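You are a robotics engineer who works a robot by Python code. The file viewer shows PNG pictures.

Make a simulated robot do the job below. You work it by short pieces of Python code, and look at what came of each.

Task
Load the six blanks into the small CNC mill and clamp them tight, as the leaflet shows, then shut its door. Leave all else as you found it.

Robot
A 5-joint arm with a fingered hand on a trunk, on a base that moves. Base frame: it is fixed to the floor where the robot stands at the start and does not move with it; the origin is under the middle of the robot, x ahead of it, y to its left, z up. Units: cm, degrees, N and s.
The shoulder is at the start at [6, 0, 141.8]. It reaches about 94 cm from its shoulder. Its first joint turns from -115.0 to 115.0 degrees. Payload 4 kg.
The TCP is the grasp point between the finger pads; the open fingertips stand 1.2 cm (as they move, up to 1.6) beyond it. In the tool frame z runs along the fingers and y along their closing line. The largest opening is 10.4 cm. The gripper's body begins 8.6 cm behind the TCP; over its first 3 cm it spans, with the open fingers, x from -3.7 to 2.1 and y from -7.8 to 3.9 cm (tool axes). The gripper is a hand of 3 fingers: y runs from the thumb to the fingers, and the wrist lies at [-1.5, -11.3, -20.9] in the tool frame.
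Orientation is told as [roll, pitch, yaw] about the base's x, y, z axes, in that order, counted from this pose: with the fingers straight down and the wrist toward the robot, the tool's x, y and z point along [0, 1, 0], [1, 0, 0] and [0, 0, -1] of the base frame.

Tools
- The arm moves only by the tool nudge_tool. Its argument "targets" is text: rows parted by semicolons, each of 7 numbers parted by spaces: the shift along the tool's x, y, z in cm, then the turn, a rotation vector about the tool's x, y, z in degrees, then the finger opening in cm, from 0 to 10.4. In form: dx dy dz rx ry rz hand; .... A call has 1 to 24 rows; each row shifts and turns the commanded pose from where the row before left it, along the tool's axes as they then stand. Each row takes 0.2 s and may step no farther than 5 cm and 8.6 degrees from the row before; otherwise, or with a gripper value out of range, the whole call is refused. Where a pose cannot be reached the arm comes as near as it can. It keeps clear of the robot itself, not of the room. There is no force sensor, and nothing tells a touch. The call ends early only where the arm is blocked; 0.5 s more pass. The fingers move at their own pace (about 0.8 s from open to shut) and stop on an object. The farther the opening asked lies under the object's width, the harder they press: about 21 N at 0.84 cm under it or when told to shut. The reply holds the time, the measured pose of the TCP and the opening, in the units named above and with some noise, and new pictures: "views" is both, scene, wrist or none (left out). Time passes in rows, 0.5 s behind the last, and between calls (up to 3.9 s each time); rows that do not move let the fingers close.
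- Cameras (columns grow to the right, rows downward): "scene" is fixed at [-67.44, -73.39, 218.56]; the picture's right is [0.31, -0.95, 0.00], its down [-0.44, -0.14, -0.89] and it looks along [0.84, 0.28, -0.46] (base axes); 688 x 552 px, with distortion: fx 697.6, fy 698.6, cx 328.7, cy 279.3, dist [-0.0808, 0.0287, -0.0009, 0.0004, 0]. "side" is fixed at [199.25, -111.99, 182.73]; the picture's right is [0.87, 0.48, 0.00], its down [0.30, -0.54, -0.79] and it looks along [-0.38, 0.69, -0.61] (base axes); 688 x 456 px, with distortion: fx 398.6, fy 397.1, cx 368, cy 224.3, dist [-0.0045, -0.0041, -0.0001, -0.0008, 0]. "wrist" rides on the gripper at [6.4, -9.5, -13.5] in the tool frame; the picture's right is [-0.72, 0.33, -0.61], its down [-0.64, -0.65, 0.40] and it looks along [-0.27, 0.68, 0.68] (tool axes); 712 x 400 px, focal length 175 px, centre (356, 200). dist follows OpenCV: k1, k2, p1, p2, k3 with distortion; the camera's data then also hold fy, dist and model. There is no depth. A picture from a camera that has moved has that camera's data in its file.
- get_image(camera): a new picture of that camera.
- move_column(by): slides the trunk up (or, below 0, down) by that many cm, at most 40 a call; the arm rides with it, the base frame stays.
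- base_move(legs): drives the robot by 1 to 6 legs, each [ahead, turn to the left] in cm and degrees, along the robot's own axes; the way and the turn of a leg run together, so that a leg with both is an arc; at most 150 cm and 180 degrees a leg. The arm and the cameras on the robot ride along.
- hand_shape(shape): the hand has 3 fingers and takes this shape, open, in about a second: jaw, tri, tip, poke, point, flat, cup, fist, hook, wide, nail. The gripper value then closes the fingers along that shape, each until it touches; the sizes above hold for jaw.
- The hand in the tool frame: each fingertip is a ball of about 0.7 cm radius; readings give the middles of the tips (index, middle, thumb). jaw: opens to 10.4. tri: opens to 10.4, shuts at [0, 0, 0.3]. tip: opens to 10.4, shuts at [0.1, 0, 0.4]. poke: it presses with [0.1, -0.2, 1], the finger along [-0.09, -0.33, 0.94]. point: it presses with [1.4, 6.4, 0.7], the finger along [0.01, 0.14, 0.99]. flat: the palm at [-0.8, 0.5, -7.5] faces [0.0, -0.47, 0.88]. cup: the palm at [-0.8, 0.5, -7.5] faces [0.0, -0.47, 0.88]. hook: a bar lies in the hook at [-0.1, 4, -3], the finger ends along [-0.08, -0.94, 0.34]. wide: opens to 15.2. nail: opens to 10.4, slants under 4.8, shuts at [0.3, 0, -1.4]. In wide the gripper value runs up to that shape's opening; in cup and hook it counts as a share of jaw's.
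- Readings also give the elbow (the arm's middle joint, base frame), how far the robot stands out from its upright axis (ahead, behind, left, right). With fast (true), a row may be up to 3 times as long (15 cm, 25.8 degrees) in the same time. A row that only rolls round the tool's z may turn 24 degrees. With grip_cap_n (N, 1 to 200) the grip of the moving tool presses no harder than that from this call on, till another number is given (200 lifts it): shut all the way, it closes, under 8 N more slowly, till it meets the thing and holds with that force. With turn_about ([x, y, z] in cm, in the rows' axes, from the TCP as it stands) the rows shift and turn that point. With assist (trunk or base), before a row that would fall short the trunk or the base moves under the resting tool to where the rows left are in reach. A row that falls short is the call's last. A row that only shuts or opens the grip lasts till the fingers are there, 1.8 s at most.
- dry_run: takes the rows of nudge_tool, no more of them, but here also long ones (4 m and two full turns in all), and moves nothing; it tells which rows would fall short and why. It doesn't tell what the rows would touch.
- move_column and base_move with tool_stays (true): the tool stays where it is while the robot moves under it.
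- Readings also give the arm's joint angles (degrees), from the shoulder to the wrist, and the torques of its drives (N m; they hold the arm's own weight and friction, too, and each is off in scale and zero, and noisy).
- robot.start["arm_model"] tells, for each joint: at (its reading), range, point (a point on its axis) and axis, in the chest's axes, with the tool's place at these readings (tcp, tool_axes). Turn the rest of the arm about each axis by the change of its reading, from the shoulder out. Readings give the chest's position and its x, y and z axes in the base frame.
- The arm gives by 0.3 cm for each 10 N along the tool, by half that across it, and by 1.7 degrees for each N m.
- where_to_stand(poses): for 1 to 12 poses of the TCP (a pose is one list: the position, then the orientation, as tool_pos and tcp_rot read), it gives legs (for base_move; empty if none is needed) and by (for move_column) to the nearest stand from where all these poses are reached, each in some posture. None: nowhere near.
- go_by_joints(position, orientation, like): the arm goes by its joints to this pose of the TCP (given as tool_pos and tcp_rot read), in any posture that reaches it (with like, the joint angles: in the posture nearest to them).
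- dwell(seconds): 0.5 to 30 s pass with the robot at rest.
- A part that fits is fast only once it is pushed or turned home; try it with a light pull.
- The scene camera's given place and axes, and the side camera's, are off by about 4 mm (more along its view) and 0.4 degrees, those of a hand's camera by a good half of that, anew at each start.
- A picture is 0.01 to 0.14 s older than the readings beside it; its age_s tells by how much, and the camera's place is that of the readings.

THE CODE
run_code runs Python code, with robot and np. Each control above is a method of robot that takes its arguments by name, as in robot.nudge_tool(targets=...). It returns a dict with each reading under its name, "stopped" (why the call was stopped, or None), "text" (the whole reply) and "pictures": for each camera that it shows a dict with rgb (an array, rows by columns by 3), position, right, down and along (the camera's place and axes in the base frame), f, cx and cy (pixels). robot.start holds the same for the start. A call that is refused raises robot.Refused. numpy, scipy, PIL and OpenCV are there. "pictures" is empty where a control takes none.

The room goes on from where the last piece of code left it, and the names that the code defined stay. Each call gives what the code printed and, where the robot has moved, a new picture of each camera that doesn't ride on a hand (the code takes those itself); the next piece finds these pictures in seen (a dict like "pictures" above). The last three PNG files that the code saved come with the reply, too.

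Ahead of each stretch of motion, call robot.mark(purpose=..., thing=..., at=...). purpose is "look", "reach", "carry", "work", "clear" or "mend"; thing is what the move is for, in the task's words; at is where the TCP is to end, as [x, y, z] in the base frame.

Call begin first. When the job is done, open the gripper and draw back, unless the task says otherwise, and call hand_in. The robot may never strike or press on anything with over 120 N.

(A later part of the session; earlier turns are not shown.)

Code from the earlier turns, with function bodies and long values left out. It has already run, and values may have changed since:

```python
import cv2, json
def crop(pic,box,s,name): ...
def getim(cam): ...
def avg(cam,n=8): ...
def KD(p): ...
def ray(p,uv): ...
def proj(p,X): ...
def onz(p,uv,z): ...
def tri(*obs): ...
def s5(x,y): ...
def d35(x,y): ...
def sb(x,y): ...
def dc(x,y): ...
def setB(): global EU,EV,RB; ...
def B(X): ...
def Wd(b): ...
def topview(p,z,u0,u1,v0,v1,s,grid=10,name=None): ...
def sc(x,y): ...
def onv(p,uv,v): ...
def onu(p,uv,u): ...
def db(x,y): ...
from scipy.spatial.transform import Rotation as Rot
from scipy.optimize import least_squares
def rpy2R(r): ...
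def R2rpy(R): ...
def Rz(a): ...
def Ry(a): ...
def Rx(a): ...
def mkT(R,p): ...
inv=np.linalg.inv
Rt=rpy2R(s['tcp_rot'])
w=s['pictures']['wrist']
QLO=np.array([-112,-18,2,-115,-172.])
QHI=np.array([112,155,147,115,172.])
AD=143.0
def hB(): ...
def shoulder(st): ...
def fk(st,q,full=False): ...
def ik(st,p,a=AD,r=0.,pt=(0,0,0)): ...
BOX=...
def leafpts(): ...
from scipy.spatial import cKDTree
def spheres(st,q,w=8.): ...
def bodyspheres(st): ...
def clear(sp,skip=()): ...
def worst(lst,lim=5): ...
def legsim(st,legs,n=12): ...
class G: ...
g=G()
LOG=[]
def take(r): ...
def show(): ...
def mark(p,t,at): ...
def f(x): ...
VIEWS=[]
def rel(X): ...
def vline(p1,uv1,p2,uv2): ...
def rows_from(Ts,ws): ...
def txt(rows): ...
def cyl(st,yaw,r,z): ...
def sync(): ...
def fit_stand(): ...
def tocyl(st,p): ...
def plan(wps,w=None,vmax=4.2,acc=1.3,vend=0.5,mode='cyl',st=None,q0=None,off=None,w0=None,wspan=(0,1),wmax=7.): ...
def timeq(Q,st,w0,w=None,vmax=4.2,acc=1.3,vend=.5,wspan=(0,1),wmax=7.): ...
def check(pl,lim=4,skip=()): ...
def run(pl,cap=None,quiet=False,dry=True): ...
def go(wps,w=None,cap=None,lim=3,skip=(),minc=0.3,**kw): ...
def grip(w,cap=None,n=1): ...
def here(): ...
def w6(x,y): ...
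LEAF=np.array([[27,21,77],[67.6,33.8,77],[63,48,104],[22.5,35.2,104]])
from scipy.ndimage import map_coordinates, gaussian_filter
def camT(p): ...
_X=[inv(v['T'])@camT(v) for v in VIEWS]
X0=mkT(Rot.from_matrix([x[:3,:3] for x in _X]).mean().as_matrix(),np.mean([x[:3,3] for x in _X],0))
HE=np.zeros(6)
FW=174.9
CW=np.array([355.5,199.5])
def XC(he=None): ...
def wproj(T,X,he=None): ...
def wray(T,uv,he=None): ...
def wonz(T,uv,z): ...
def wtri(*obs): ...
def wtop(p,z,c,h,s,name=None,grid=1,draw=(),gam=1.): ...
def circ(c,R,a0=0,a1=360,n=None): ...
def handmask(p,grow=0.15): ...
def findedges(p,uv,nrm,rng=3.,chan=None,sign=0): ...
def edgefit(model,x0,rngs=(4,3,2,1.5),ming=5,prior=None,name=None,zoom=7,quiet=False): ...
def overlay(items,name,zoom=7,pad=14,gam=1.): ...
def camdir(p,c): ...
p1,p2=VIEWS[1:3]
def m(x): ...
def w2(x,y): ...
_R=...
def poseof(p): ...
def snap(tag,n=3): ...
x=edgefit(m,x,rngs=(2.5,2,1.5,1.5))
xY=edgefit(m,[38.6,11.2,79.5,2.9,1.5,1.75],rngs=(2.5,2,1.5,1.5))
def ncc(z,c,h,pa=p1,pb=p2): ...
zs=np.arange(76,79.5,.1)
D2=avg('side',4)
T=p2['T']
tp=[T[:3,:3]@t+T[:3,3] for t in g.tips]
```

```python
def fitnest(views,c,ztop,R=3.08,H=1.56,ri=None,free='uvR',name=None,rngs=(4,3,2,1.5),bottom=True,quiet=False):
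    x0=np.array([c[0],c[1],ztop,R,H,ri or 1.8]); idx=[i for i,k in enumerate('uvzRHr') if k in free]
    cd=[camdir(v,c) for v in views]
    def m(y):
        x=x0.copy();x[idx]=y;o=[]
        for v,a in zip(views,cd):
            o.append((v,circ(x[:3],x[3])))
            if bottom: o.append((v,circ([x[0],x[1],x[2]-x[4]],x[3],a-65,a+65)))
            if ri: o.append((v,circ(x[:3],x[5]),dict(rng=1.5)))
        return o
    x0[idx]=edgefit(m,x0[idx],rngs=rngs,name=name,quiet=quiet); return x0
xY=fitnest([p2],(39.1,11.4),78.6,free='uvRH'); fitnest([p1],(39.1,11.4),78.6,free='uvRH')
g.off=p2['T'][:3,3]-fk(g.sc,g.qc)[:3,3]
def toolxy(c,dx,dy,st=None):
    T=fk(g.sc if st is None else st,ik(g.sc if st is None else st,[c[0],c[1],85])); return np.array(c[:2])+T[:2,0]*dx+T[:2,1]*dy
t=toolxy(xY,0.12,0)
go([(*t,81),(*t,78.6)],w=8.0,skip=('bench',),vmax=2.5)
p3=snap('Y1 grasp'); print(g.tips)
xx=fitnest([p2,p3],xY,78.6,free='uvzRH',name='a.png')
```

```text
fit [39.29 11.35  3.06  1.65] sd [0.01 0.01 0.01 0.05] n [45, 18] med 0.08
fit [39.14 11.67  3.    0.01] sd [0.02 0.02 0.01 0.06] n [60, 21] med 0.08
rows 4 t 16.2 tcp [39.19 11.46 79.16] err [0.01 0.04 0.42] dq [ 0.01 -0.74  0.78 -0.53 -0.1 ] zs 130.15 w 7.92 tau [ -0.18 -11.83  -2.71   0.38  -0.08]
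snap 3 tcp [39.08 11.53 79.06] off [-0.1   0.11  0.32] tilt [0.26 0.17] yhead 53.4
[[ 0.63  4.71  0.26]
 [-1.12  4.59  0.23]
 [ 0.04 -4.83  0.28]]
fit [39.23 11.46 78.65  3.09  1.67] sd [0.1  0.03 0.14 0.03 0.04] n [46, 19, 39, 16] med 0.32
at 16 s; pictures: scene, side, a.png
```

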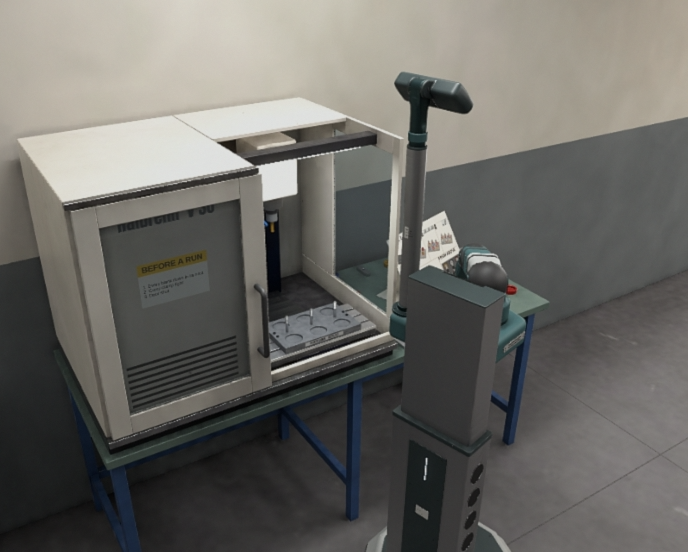

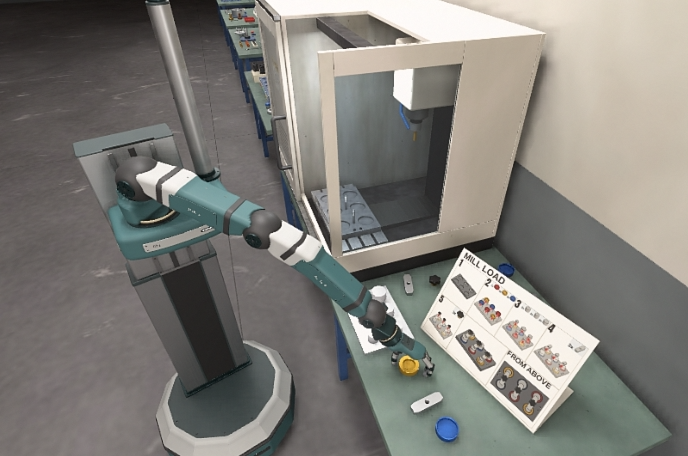

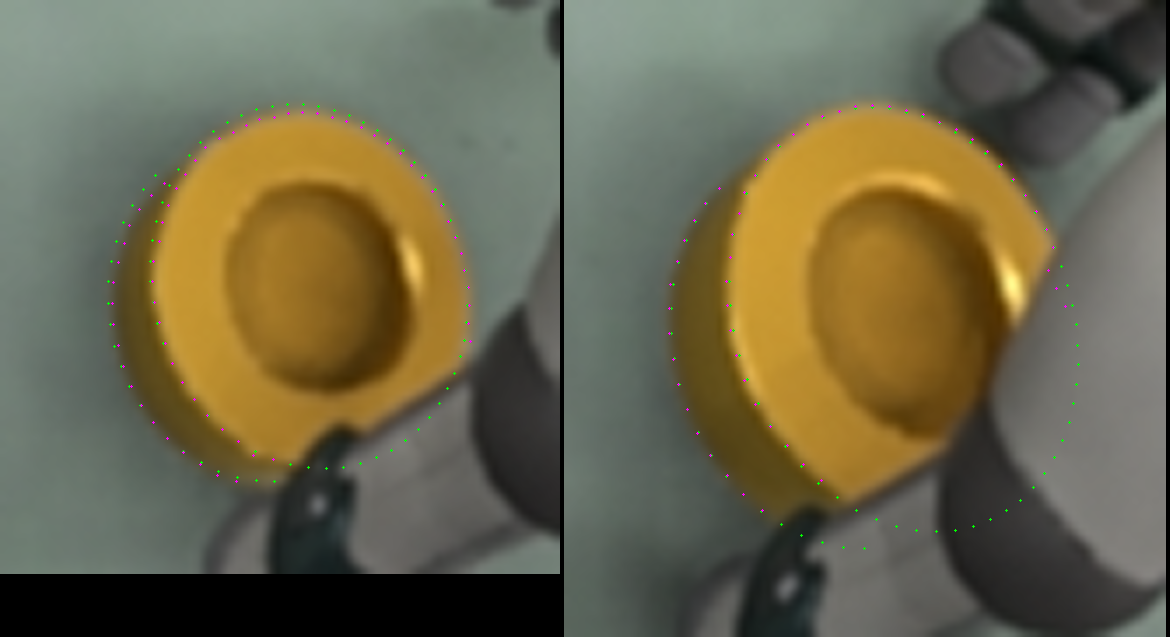

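```python
lib6=r'''
def planeimg(p,o,e1,e2,n1,n2,s):
    a,b=np.meshgrid(np.arange(n1)/s,np.arange(n2)/s); X=o+a.ravel()[:,None]*e1+b.ravel()[:,None]*e2
    uv=wproj(p['T'],X).astype(np.float32); C=inv(p['T']@XC()); z=X@C[2,:3]+C[2,3]; uv[z<1]=-50
    mx,my=uv[:,0].reshape(a.shape),uv[:,1].reshape(a.shape)
    if 'mask' not in p: p['mask']=handmask(p)
    im=cv2.remap(cv2.cvtColor(p['rgb'],cv2.COLOR_RGB2GRAY).astype(np.float32),mx,my,cv2.INTER_CUBIC)
    ok=cv2.remap((~cv2.dilate(p['mask'].astype(np.uint8),np.ones((9,9))).astype(bool)).astype(np.uint8),mx,my,cv2.INTER_NEAREST)
    return im,ok
def planetracks(views,o,e1,e2,l1,l2,s,hw=12,sr=10,nmax=60,ref=0,minn=.85,sig=1.):
    o,e1,e2=map(np.array,(o,e1,e2)); n1,n2=int(l1*s),int(l2*s); I=[planeimg(p,o,e1,e2,n1,n2,s) for p in views]
    I=[(gaussian_filter(a,sig),cv2.erode(k,np.ones((2*hw+5,2*hw+5)),borderValue=0)) for a,k in I]
    c=cv2.goodFeaturesToTrack(I[ref][0],nmax,.002,hw,mask=I[ref][1],blockSize=hw); out=[]
    if c is None: return out
    for x,y in c[:,0].astype(int):
        if not(hw+sr<x<n1-hw-sr-1 and hw+sr<y<n2-hw-sr-1): continue
        tm=I[ref][0][y-hw:y+hw+1,x-hw:x+hw+1]; tr=[]
        for p,(im,ok) in zip(views,I):
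            if not ok[y,x]: continue
            M=cv2.matchTemplate(im[y-hw-sr:y+hw+sr+1,x-hw-sr:x+hw+sr+1],tm,cv2.TM_CCOEFF_NORMED); j,i=np.unravel_index(M.argmax(),M.shape)
            if M[j,i]<minn or min(i,j)==0 or max(i,j)==2*sr: continue
            gx=np.array([M[j,i+1]-M[j,i-1],M[j+1,i]-M[j-1,i]])/2; hxy=(M[j+1,i+1]+M[j-1,i-1]-M[j+1,i-1]-M[j-1,i+1])/4
            Hs=np.array([[M[j,i+1]-2*M[j,i]+M[j,i-1],hxy],[hxy,M[j+1,i]-2*M[j,i]+M[j-1,i]]]); ev=np.linalg.eigvalsh(-Hs)
            if ev[0]<.12*ev[1]: continue
            d=-np.linalg.solve(Hs,gx)
            tr.append((p,wproj(p['T'],o+(x+i-sr+d[0])/s*e1+(y+j-sr+d[1])/s*e2)[0]))
        if len(tr)>1: out.append((o+x/s*e1+y/s*e2,tr))
    return out
def dT(x): return mkT(Rot.from_rotvec(x[3:6],degrees=True).as_matrix(),x[:3])
def bundle(tracks,views,tipobs=(),sp=.08,sr=.08,free_he=True):
    nv=len(views); vid={id(v):i for i,v in enumerate(views)}; T0=[v.get('T0',v['T']) for v in views]
    O_=np.array([(k,vid[id(p)],*uv) for k,(X,tr) in enumerate(tracks) for p,uv in tr]); pk=O_[:,0].astype(int); vi=O_[:,1].astype(int); P0=np.array([t[0] for t in tracks])
    def f(x):
        he=x[:6]; C=np.array([inv(T@dT(x[6+6*i:12+6*i])@XC(he)) for i,T in enumerate(T0)]); Pp=x[6+6*nv:].reshape(-1,3)
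        c=np.einsum('nij,nj->ni',C[vi,:3,:3],Pp[pk])+C[vi,:3,3]; e=(FW*c[:,:2]/c[:,2:]+CW-O_[:,2:])/.25
        e=e*np.sqrt(np.log1p((e*e).sum(1)/4)*4/((e*e).sum(1)+1e-9))[:,None]
        r=[e.ravel(),(x[6:6+6*nv].reshape(-1,6)/[sp,sp,sp,sr,sr,sr]).ravel(),he/[.25,.25,.3,.25,.25,.25] if free_he else (he-HE)*1e3,((Pp-P0)/3).ravel()]
        for X,uv,s in tipobs: r.append((wproj(np.eye(4),X,he)[0]-uv)/s)
        return np.concatenate(r)
    s=least_squares(f,np.r_[HE,np.zeros(6*nv),P0.ravel()],max_nfev=40); x=s.x; sd=np.sqrt(np.diag(np.linalg.pinv(s.jac.T@s.jac)))
    print('he',x[:6],'sd',sd[:6],'med px %.2f'%(np.median(abs(s.fun[:2*len(O_)]))*.25),len(O_)); print(x[6:6+6*nv].reshape(-1,6))
    return x[:6],[T@dT(x[6+6*i:12+6*i]) for i,T in enumerate(T0)],x[6+6*nv:].reshape(-1,3),sd[6+6*nv:].reshape(-1,3)
'''
exec(lib6)
for v in VIEWS:
    v['T']=poseof(v); v['T'][:3,3]=.6*v['T'][:3,3]+.2*v['Tr'][:3,3]+.2*fk(v['st'],v['q'])[:3,3]
e1=(LEAF[1]-LEAF[0]);e1/=np.linalg.norm(e1);e2=np.array([22.4,34.9,104.4])-[27,20.5,78];e2-=e1*(e1@e2);e2/=np.linalg.norm(e2)
tl=planetracks(VIEWS[1:4]+VIEWS[:1],np.array([27,20.5,78])-2*e1-2*e2,e1,e2,46,34,7,hw=11,sr=8,sig=1.3)
tb=planetracks(VIEWS[1:4],[10,-3,77.7],[1.,0,0],[0,1.,0],45,45,7,hw=11,sr=8,nmax=120,ref=1,sig=1.3)
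print(len(tl),len(tb))
TIPOBS=[(VIEWS[2]['tips'][0],(357.4,199.1),1.),(VIEWS[2]['tips'][1],(367.6,207.4),1.)]
he,Ts,Pp,sd=bundle(tl+tb,VIEWS[:4],TIPOBS)
print(np.c_[Pp,sd[:,2]][len(tl):])
crop(p3,(0,0,712,400),2,'a.png')
D2=avg('side',4); crop(D2,(375,320,455,390),14,'b.png')
```

```text
57 12
he [ 0.16 -0.03  0.1   0.08 -0.16 -0.11] sd [0.09 0.09 0.21 0.13 0.13 0.19] med px 0.05 209
[[ 0.05 -0.03 -0.    0.02  0.03 -0.03]
 [-0.02  0.02  0.04  0.04 -0.03  0.02]
 [ 0.04  0.01 -0.    0.   -0.01 -0.08]
 [-0.06  0.01 -0.03 -0.06  0.01  0.06]]
[[27.36 20.87 78.56  0.21]
 [21.83 38.38 78.13  0.24]
 [30.2  16.18 79.28  0.28]
 [28.04 23.1  82.47  0.27]
 [34.98 25.13 80.24  0.45]
 [25.44 11.3  79.87  0.27]
 [27.22 11.14 79.94  0.23]
 [38.47 25.65 78.31  0.31]
 [30.44 24.37 81.61  0.3 ]
 [25.23 12.89 82.27  0.21]
 [37.79 11.85 79.34  0.37]
 [22.7  13.79 78.86  0.21]]
at 16 s; pictures: a.png, b.png
```

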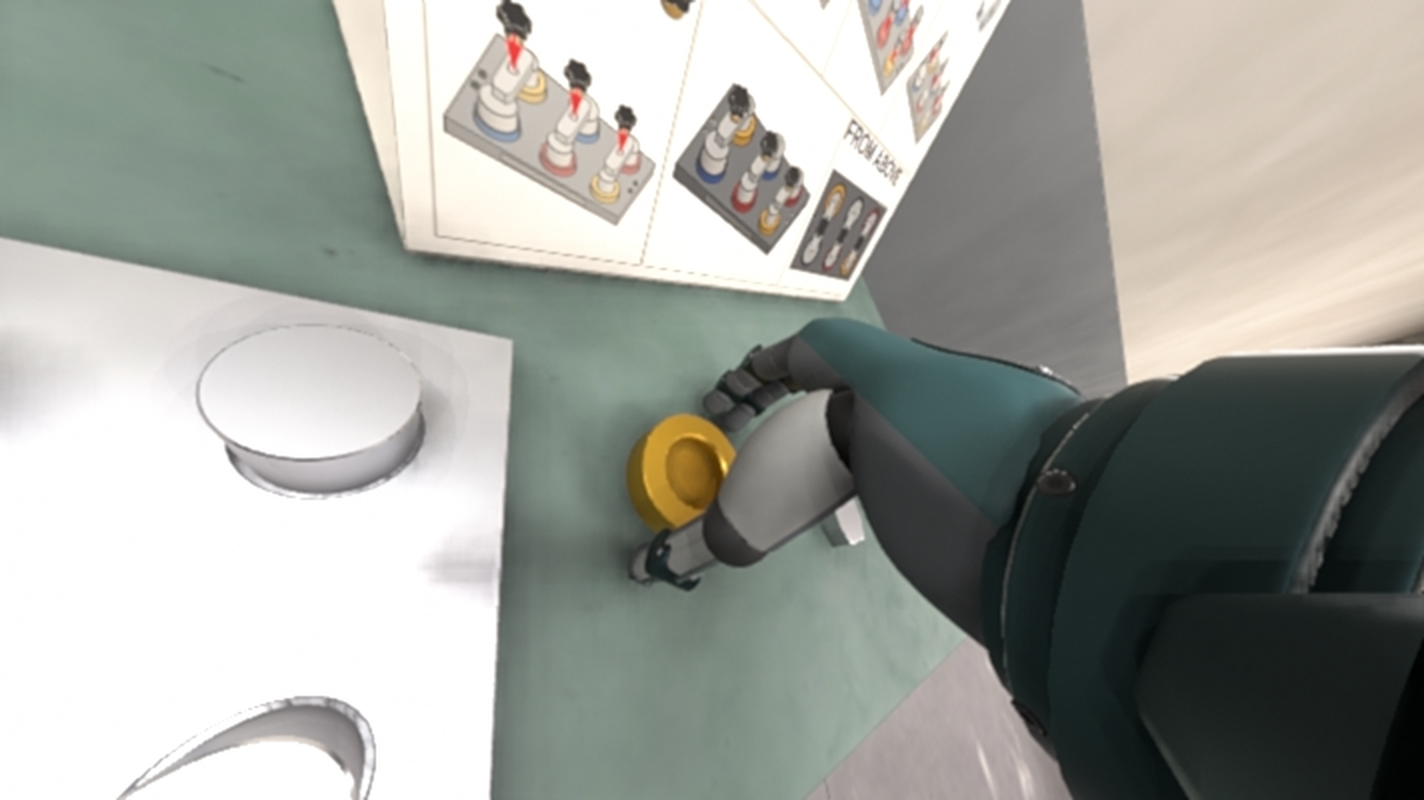

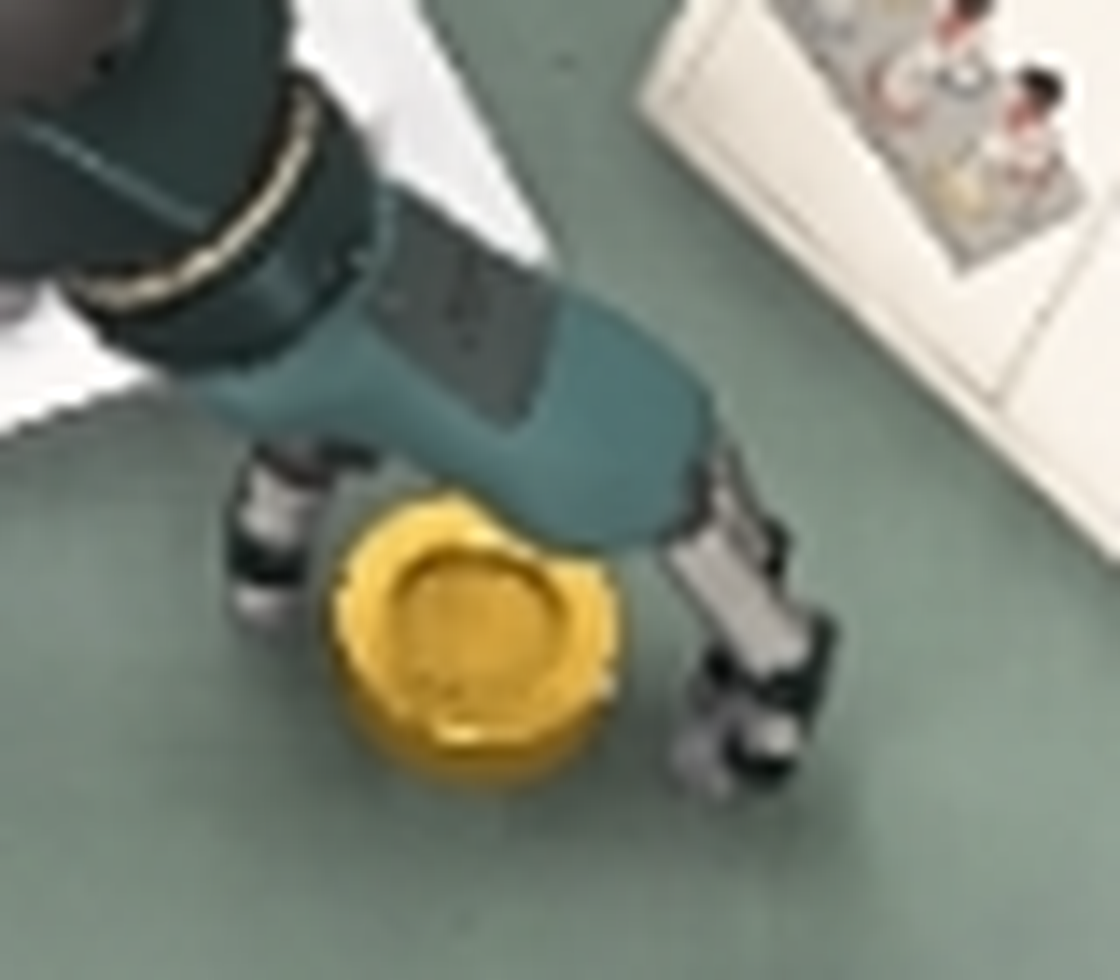

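```python
HE=he.copy()
for v,T in zip(VIEWS,Ts): v['T0']=v['T']; v['T']=T; v.pop('mask',None)
lib5b=r'''
def handmask(p,grow=0.15):
    m=np.zeros((400,712),np.uint8); t=p['tips']; I=np.eye(4); C=inv(XC())
    def cap(a,b,r0,r1):
        for k in np.linspace(0,1,12):
            x=np.array(a)*(1-k)+np.array(b)*k; uv=wproj(I,x)[0]; z=(C[:3,:3]@x+C[:3,3])[2]
            cv2.circle(m,tuple(int(round(e)) for e in uv),int(round(FW*(r0+(r1-r0)*k+grow)/z)),255,-1)
    for i in (0,1): cap(t[i],[t[i][0],t[i][1]*.9+1.2,-3.],.75,1.); cap([t[i][0],t[i][1]*.9+1.2,-3.],[t[i][0],2.5,-8.],1.,1.2)
    k=np.array([0,t[2][1]*.65-1.6,-3.5]); b=np.array([0,-3.1,-8.])
    cap(t[2],k,.95,1.15); cap(k,k*.5+b*.5+[0,.25,0],1.25,1.75); cap(k*.5+b*.5+[0,.25,0],b,1.75,1.4)
    cv2.fillPoly(m,[np.array([[395,160],[712,160],[712,400],[490,400],[488,320],[425,250]])],255)
    return m>0
'''
exec(lib5b)
xY=fitnest([p1,p2,p3],(38.6,11.1),79.5,R=2.92,H=1.5,ri=1.75,free='uvzRHr',rngs=(2.5,2,1.5))
print('nest in tool',inv(p3['T'])@[*xY[:3],1],p3['T'][:3,3],p2['T'][:3,3]-fk(g.sc,ik(g.sc,[38.7,11.3,83.5]))[:3,3])
im=p3['rgb'].copy(); im[handmask(p3)]//=2; crop(im,(270,150,450,330),5,'b.png')
```

```text
fit [38.72 11.22 79.65  2.89  1.49  1.73] sd [0.03 0.02 0.05 0.01 0.03 0.01] n [60, 21, 60, 42, 17, 60, 36, 16, 40] med 0.17
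nest in tool [ 0.23 -0.48 -0.51  1.  ] [39.18 11.47 79.14] [-0.02  0.04 -0.16]
at 16 s; pictures: b.png
```

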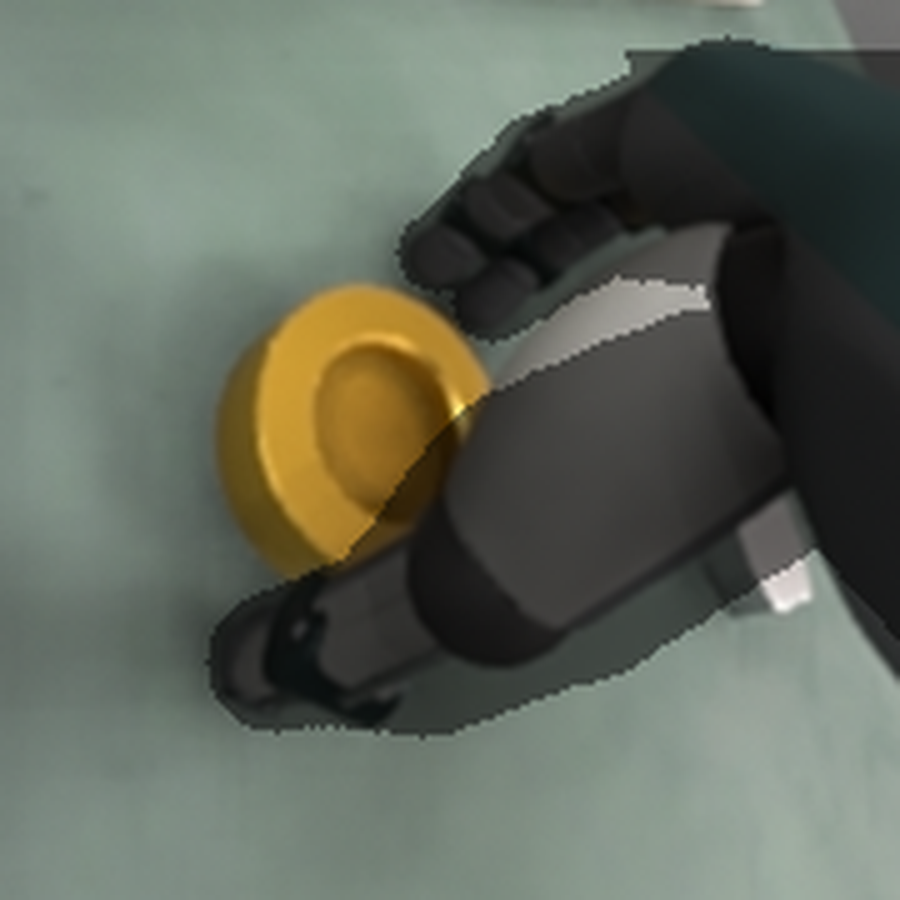

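```python
ZB=78.15; BOX['bench']=(-104,79.5,-2.9,68,72,ZB)
LEAF=np.array([[27.1,20.4,78.2],[67.3,33.2,78.2],[62.5,47.4,104.5],[22.4,34.7,104.5]]); LT=cKDTree(leafpts())
g.off=np.array([-.02,.04,-.16])
t=toolxy(xY,0.12,0)
go([(*t,79.7)],w=7.0,skip=('bench',))
grip(4.5,cap=15)
p4=snap('Y1 held on bench')
xY2=fitnest([p4],xY,79.65,R=2.9,H=1.5,ri=1.73,free='uvz',name='a.png',rngs=(3,2,1.5)); print(inv(p4['T'])@[*xY2[:3],1])
```

```text
rows 2 t 17.8 tcp [38.69 11.18 79.9 ] err [ 0.05 -0.07  0.04] dq [ 0.07 -0.03 -0.23 -0.03  0.1 ] zs 130.03 w 7.16 tau [ -0.49 -16.27  -6.38  -0.62   0.01]
grip w 4.99 tips [[0.61, 3.12, 0.43], [-1.04, 3.0, 0.37], [0.05, -3.58, 0.31]] tcp [38.69 11.18 79.85] err [ 0.05 -0.07 -0.01] tau [ -0.34 -16.69  -6.62  -0.87  -0.01] None
snap 4 tcp [38.55 11.34 79.79] off [-0.09  0.09 -0.07] tilt [0.04 0.08] yhead 53.4
fit [38.62 11.28 79.35] sd [0.04 0.03 0.07] n [21, 13, 36] med 0.11
[-0.09 -0.01  0.44  1.  ]
at 19 s; pictures: scene, side, a.png
```

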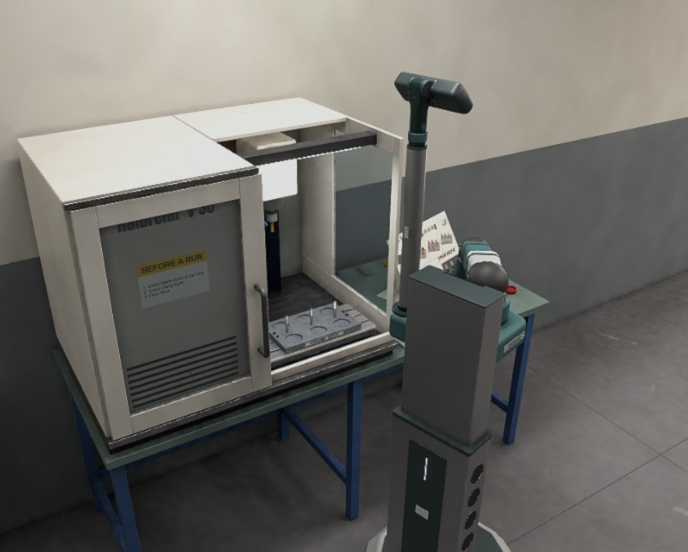

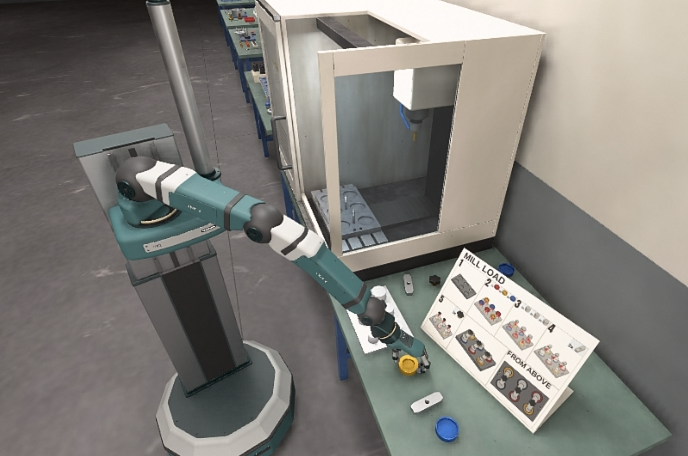

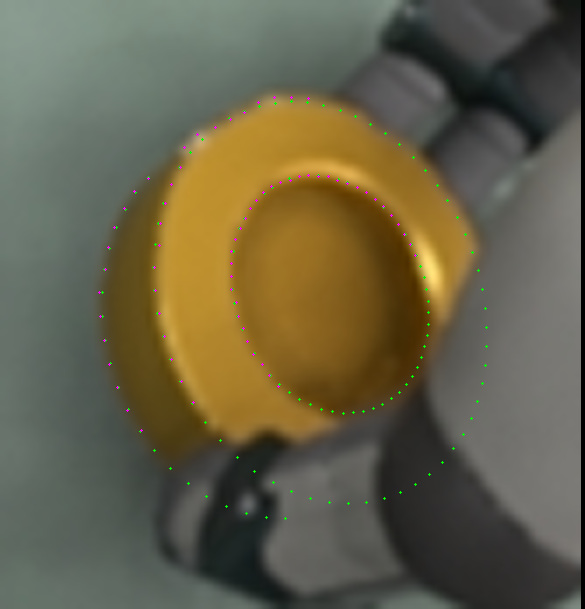

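```python
BOX['plate']=(-49,-2,3,24,77,92.2)
g.off=np.array([-.02,.04,-.1])
C=lambda y,r,z,a=AD,ro=0.:(*cyl(g.sc,y,r,z),a,ro)
mark('carry','yellow nest',[-36,18,93])
h=tocyl(g.sc,here()); print(h)
wp=[C(h[0],h[1]-.3,83),C(41,64,90),C(54,44,96),C(72,36,98),C(88,41,102),C(96,51,104)]
pl=plan(wp); print(len(pl['ws']),check(pl,8,('bench',)))
run(pl)
p5=snap('mill in1'); crop(p5,(0,0,712,400),2,'a.png'); print(g.tips)
wtop(p5,92,(-26,13),(24,16),25,'b.png',grid=5);
```

```text
[np.float64(39.29336487165034), np.float64(72.2457073407108), np.float64(79.75999999999999)]
22 {'rwall': (7.2, 'fing', 12), 'post': (6.2, 'fing', 15)}
Traceback (most recent call last):
  File "code23", line 9, in <module>
    run(pl)
    ~~~^^^^
RuntimeError: dry: would fall short: row 13, 14 (row 13: the arm would meet the robot's body; short by 1.8 cm and 2.0 degrees; another posture of the arm reaches the last pose; with assist the robot looks for a place from which the rows are in reach)
fingertips at the last pose, as now bent (base frame): [[124.3, -12.3, 103.5], [125.8, -13.0, 103.5], [122.3, -18.7, 103.6]]
at 19 s; pictures: scene, side
```

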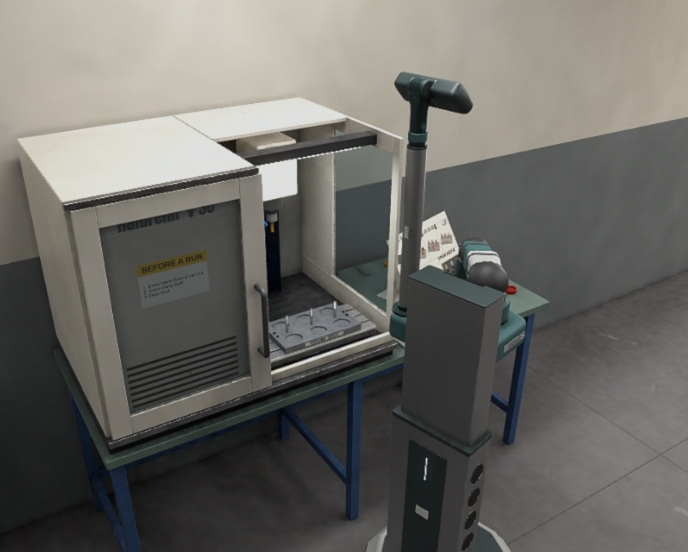

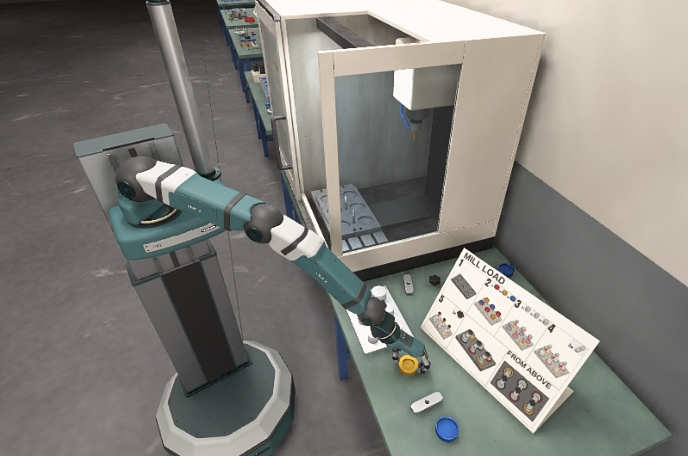

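```python
def feas(q,via=None):
    qs=[g.qc]+([via] if via is not None else [])+[q]; Q=np.vstack([np.linspace(a,b,9)[1:] for a,b in zip(qs[:-1],qs[1:])])
    return robot.dry_run(targets=txt(rows_from([fk(g.sc,x) for x in [g.qc,*Q]],[g.wc]*30)))['text'].startswith('every')
for z in (86,92,98,104):
    row=[]
    for yaw in (0,30,50,60,70,80,90,100):
        via=ik(g.sc,cyl(g.sc,yaw,58,z)); best=None
        for r_ in range(46,20,-2):
            try: q=ik(g.sc,cyl(g.sc,yaw,r_,z))
            except ValueError: break
            if (q<QLO).any() or (q>QHI).any() or not feas(q,via): break
            best=r_
        row.append(best)
    print(z,row)
```

```text
86 [26, 26, 32, 36, 38, 36, 36, 36]
92 [34, 34, 34, 38, 38, 38, 36, 36]
98 [36, 36, 36, 38, 38, 38, 36, 36]
104 [38, 38, 38, 38, 38, 38, 38, 38]
at 19 s; pictures: scene, side
```

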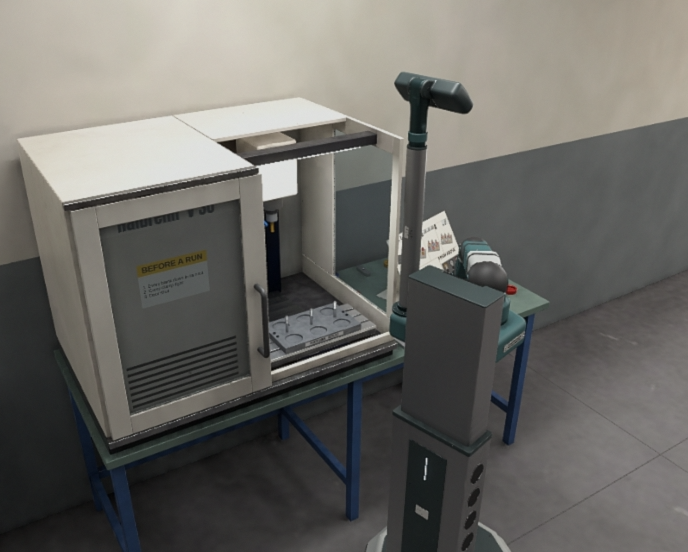

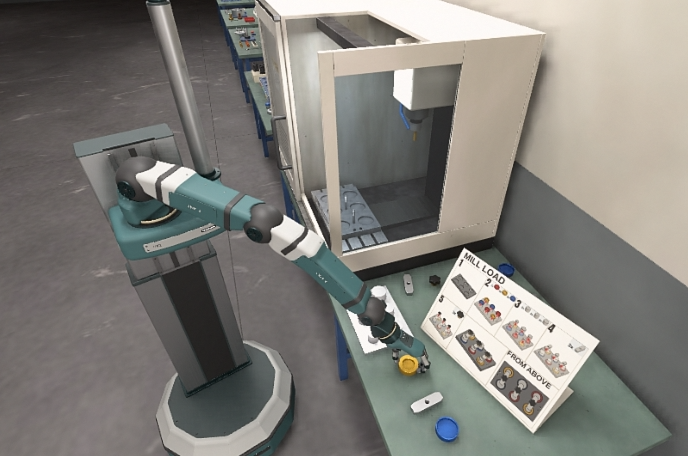

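```python
wp=[C(h[0],h[1]-.3,83),C(41,64,90),C(54,45,96),C(72,38.5,99),C(88,43,102),C(96,51,104)]
pl=plan(wp); print(len(pl['ws']),check(pl,8,('bench',)))
run(pl)
p5=snap('mill in1'); crop(p5,(0,0,712,400),2,'a.png'); print(g.tips)
wtop(p5,92,(-26,13),(24,16),25,'b.png',grid=5);
```

```text
22 {'rwall': (5.1, 'fing', 14), 'post': (4.1, 'palm', 14)}
rows 22 t 24.0 tcp [-21.76  -0.42 104.04] err [-0.03 -0.2  -0.06] dq [ 0.01 -0.16  0.13  0.03  0.  ] zs 130.03 w 4.9 tau [ -0.56 -11.27  -4.36  -0.91   0.06]
snap 5 tcp [-21.97  -0.32 103.95] off [-0.25 -0.09 -0.15] tilt [-0.02 -0.11] yhead 109.7
[[ 0.61  3.04  0.46]
 [-0.98  2.98  0.44]
 [ 0.05 -3.58  0.31]]
at 24 s; pictures: scene, side, a.png, b.png
```

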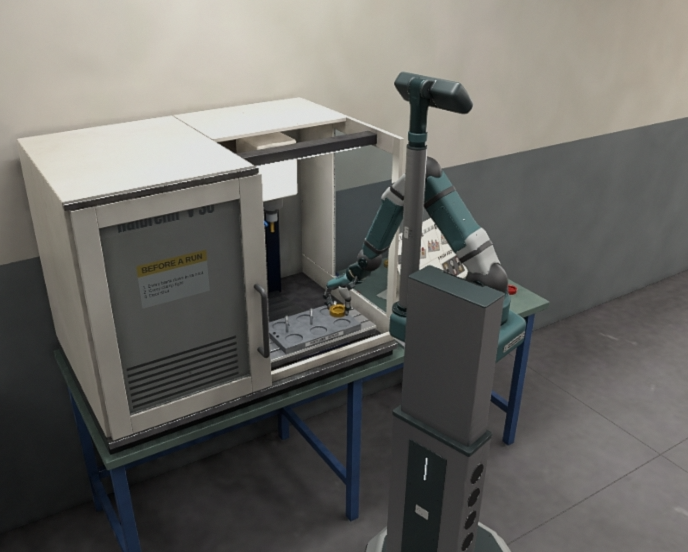

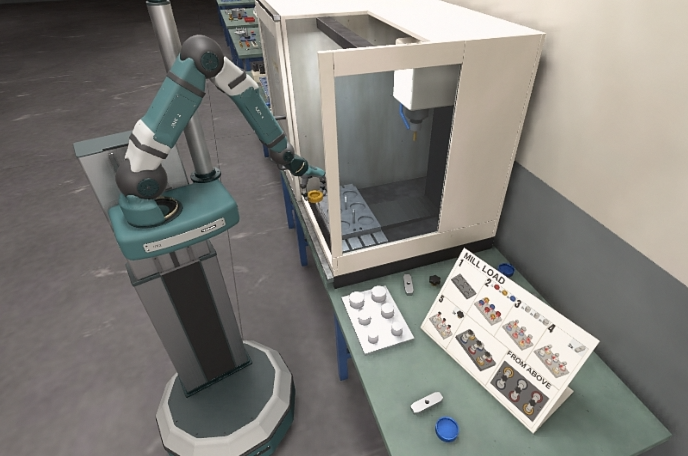

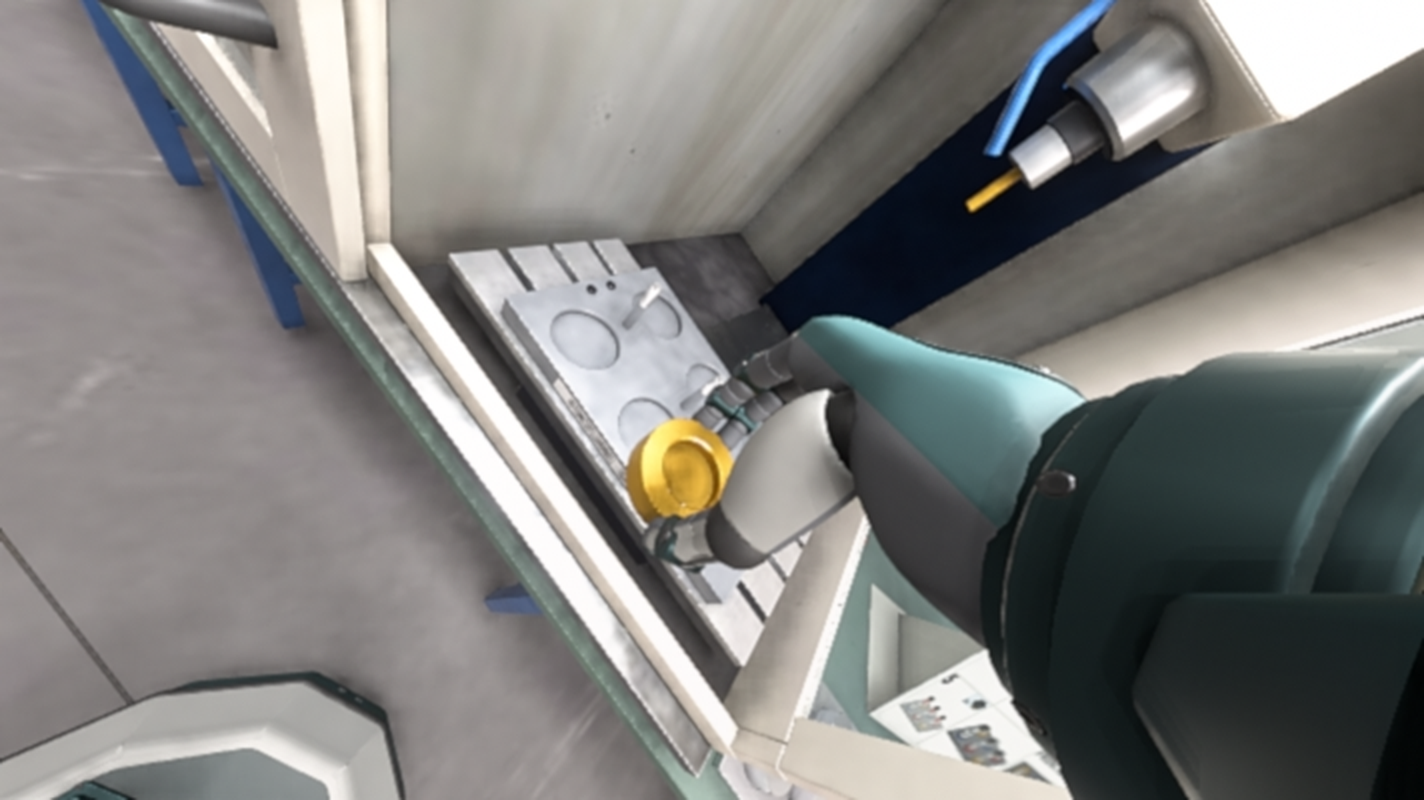

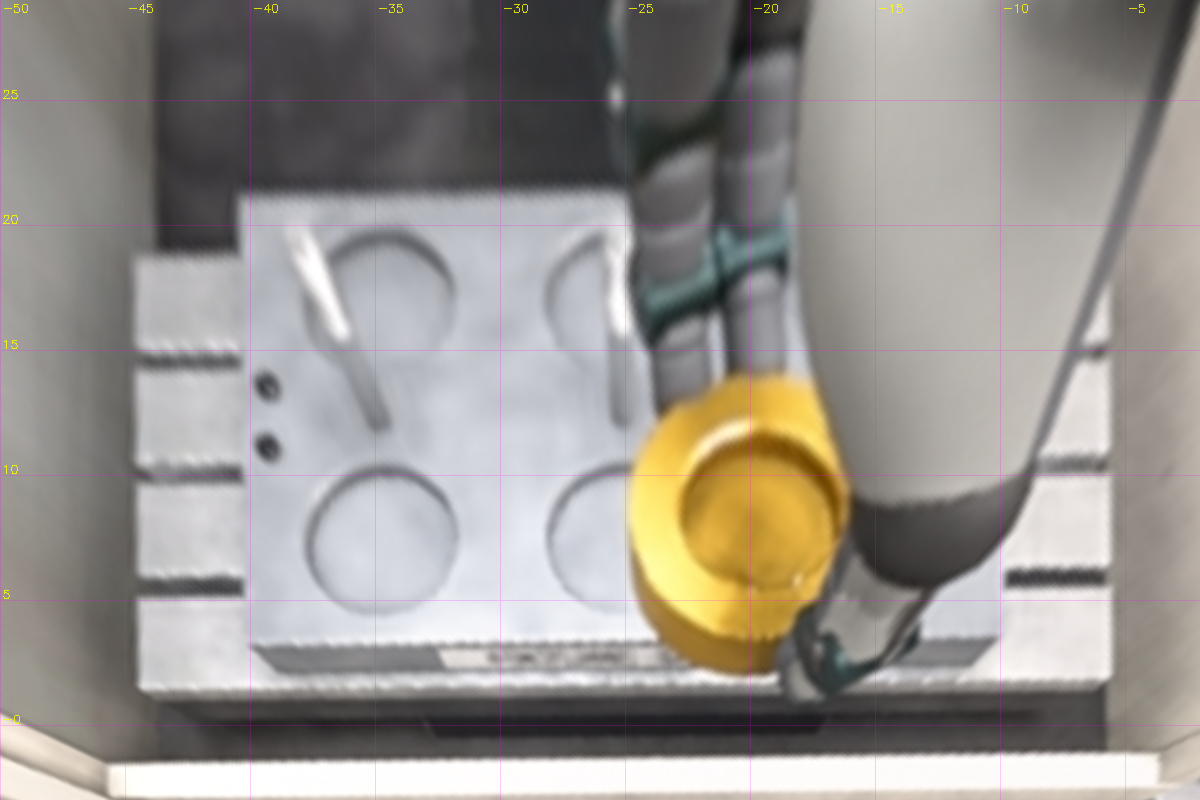

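```python
def fitheld(p,R=2.9,H=1.5,ri=1.73,x0=(0,-.2,.15,0,0),name=None,sz=.15,stl=3.,rngs=(3,2,1.5),rb=None,quiet=False):
    """pose of a held round part: centre of its top in the tool frame, tilts about tool x and y"""
    def m(x):
        Tm=p['T']@mkT(Rot.from_rotvec([x[3],x[4],0],degrees=True).as_matrix(),x[:3]); tf=lambda X:X@Tm[:3,:3].T+Tm[:3,3]
        o=[(p,tf(circ([0,0,0],R))),(p,tf(circ([0,0,H],rb or R,-56-65,-56+65)))]
        if ri: o.append((p,tf(circ([0,0,0],ri)),dict(rng=1.5)))
        return o
    return edgefit(m,x0,rngs=rngs,name=name,prior=lambda x:np.array([(x[2]-x0[2])/sz,(x[3]-x0[3])/stl,(x[4]-x0[4])/stl])*.3,quiet=quiet)
def handmask(p,grow=0.12):
    m=np.zeros((400,712),np.uint8); t=p['tips']; I=np.eye(4); C=inv(XC())
    def cap(a,b,r0,r1):
        for k in np.linspace(0,1,12):
            x=np.array(a)*(1-k)+np.array(b)*k; uv=wproj(I,x)[0]; z=(C[:3,:3]@x+C[:3,3])[2]
            cv2.circle(m,tuple(int(round(e)) for e in uv),int(round(FW*(r0+(r1-r0)*k+grow)/z)),255,-1)
    for i in (0,1): cap(t[i],[t[i][0],t[i][1]*.8+1.9,-3.],.72,1.); cap([t[i][0],t[i][1]*.8+1.9,-3.],[t[i][0],2.5,-8.],1.,1.2)
    k=np.array([0,t[2][1]*.25-3.6,-3.5])
    cap(t[2],k,.85,1.1)
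    cv2.fillPoly(m,[np.array([[352,256],[358,247],[364,228],[380,208],[398,196],[395,160],[712,160],[712,400],[490,400],[488,320],[425,250],[380,285],[356,287]])],255)
    return m>0
for v in VIEWS: v.pop('mask',None)
fitheld(p4); fitheld(p5)
go([(-28,9,104),(-34.6,17.2,102)])
p6=snap('mill in2'); crop(p6,(0,0,712,400),2,'a.png'); print(g.tips); fitheld(p6,name='c.png')
wtop(p6,92,(-33,13),(14,12),40,'b.png',grid=5);
```

```text
fit [-0.08 -0.03  0.42 -0.18  1.17] sd [0.02 0.04 0.06 0.66 0.65] n [22, 14, 51] med 0.10
fit [-0.03  0.02  0.49  2.61 -2.59] sd [0.02 0.04 0.06 0.67 0.78] n [24, 14, 57] med 0.16
rows 9 t 26.2 tcp [-34.41  17.23 101.9 ] err [-0.06 -0.06 -0.25] dq [ 0.07  0.02 -0.22  0.49 -0.1 ] zs 130.03 w 4.89 tau [ -0.44 -16.46  -7.26  -0.89   0.05]
snap 6 tcp [-34.55  17.32 102.06] off [-0.2   0.03 -0.1 ] tilt [ 0.17 -0.35] yhead 114.6
[[ 0.61  3.04  0.46]
 [-0.98  2.98  0.44]
 [ 0.05 -3.58  0.31]]
fit [ 0.01 -0.13  0.33  1.15  0.24] sd [0.03 0.05 0.08 0.88 0.96] n [23, 14, 52] med 0.31
at 26 s; pictures: scene, side, a.png, c.png, b.png
```

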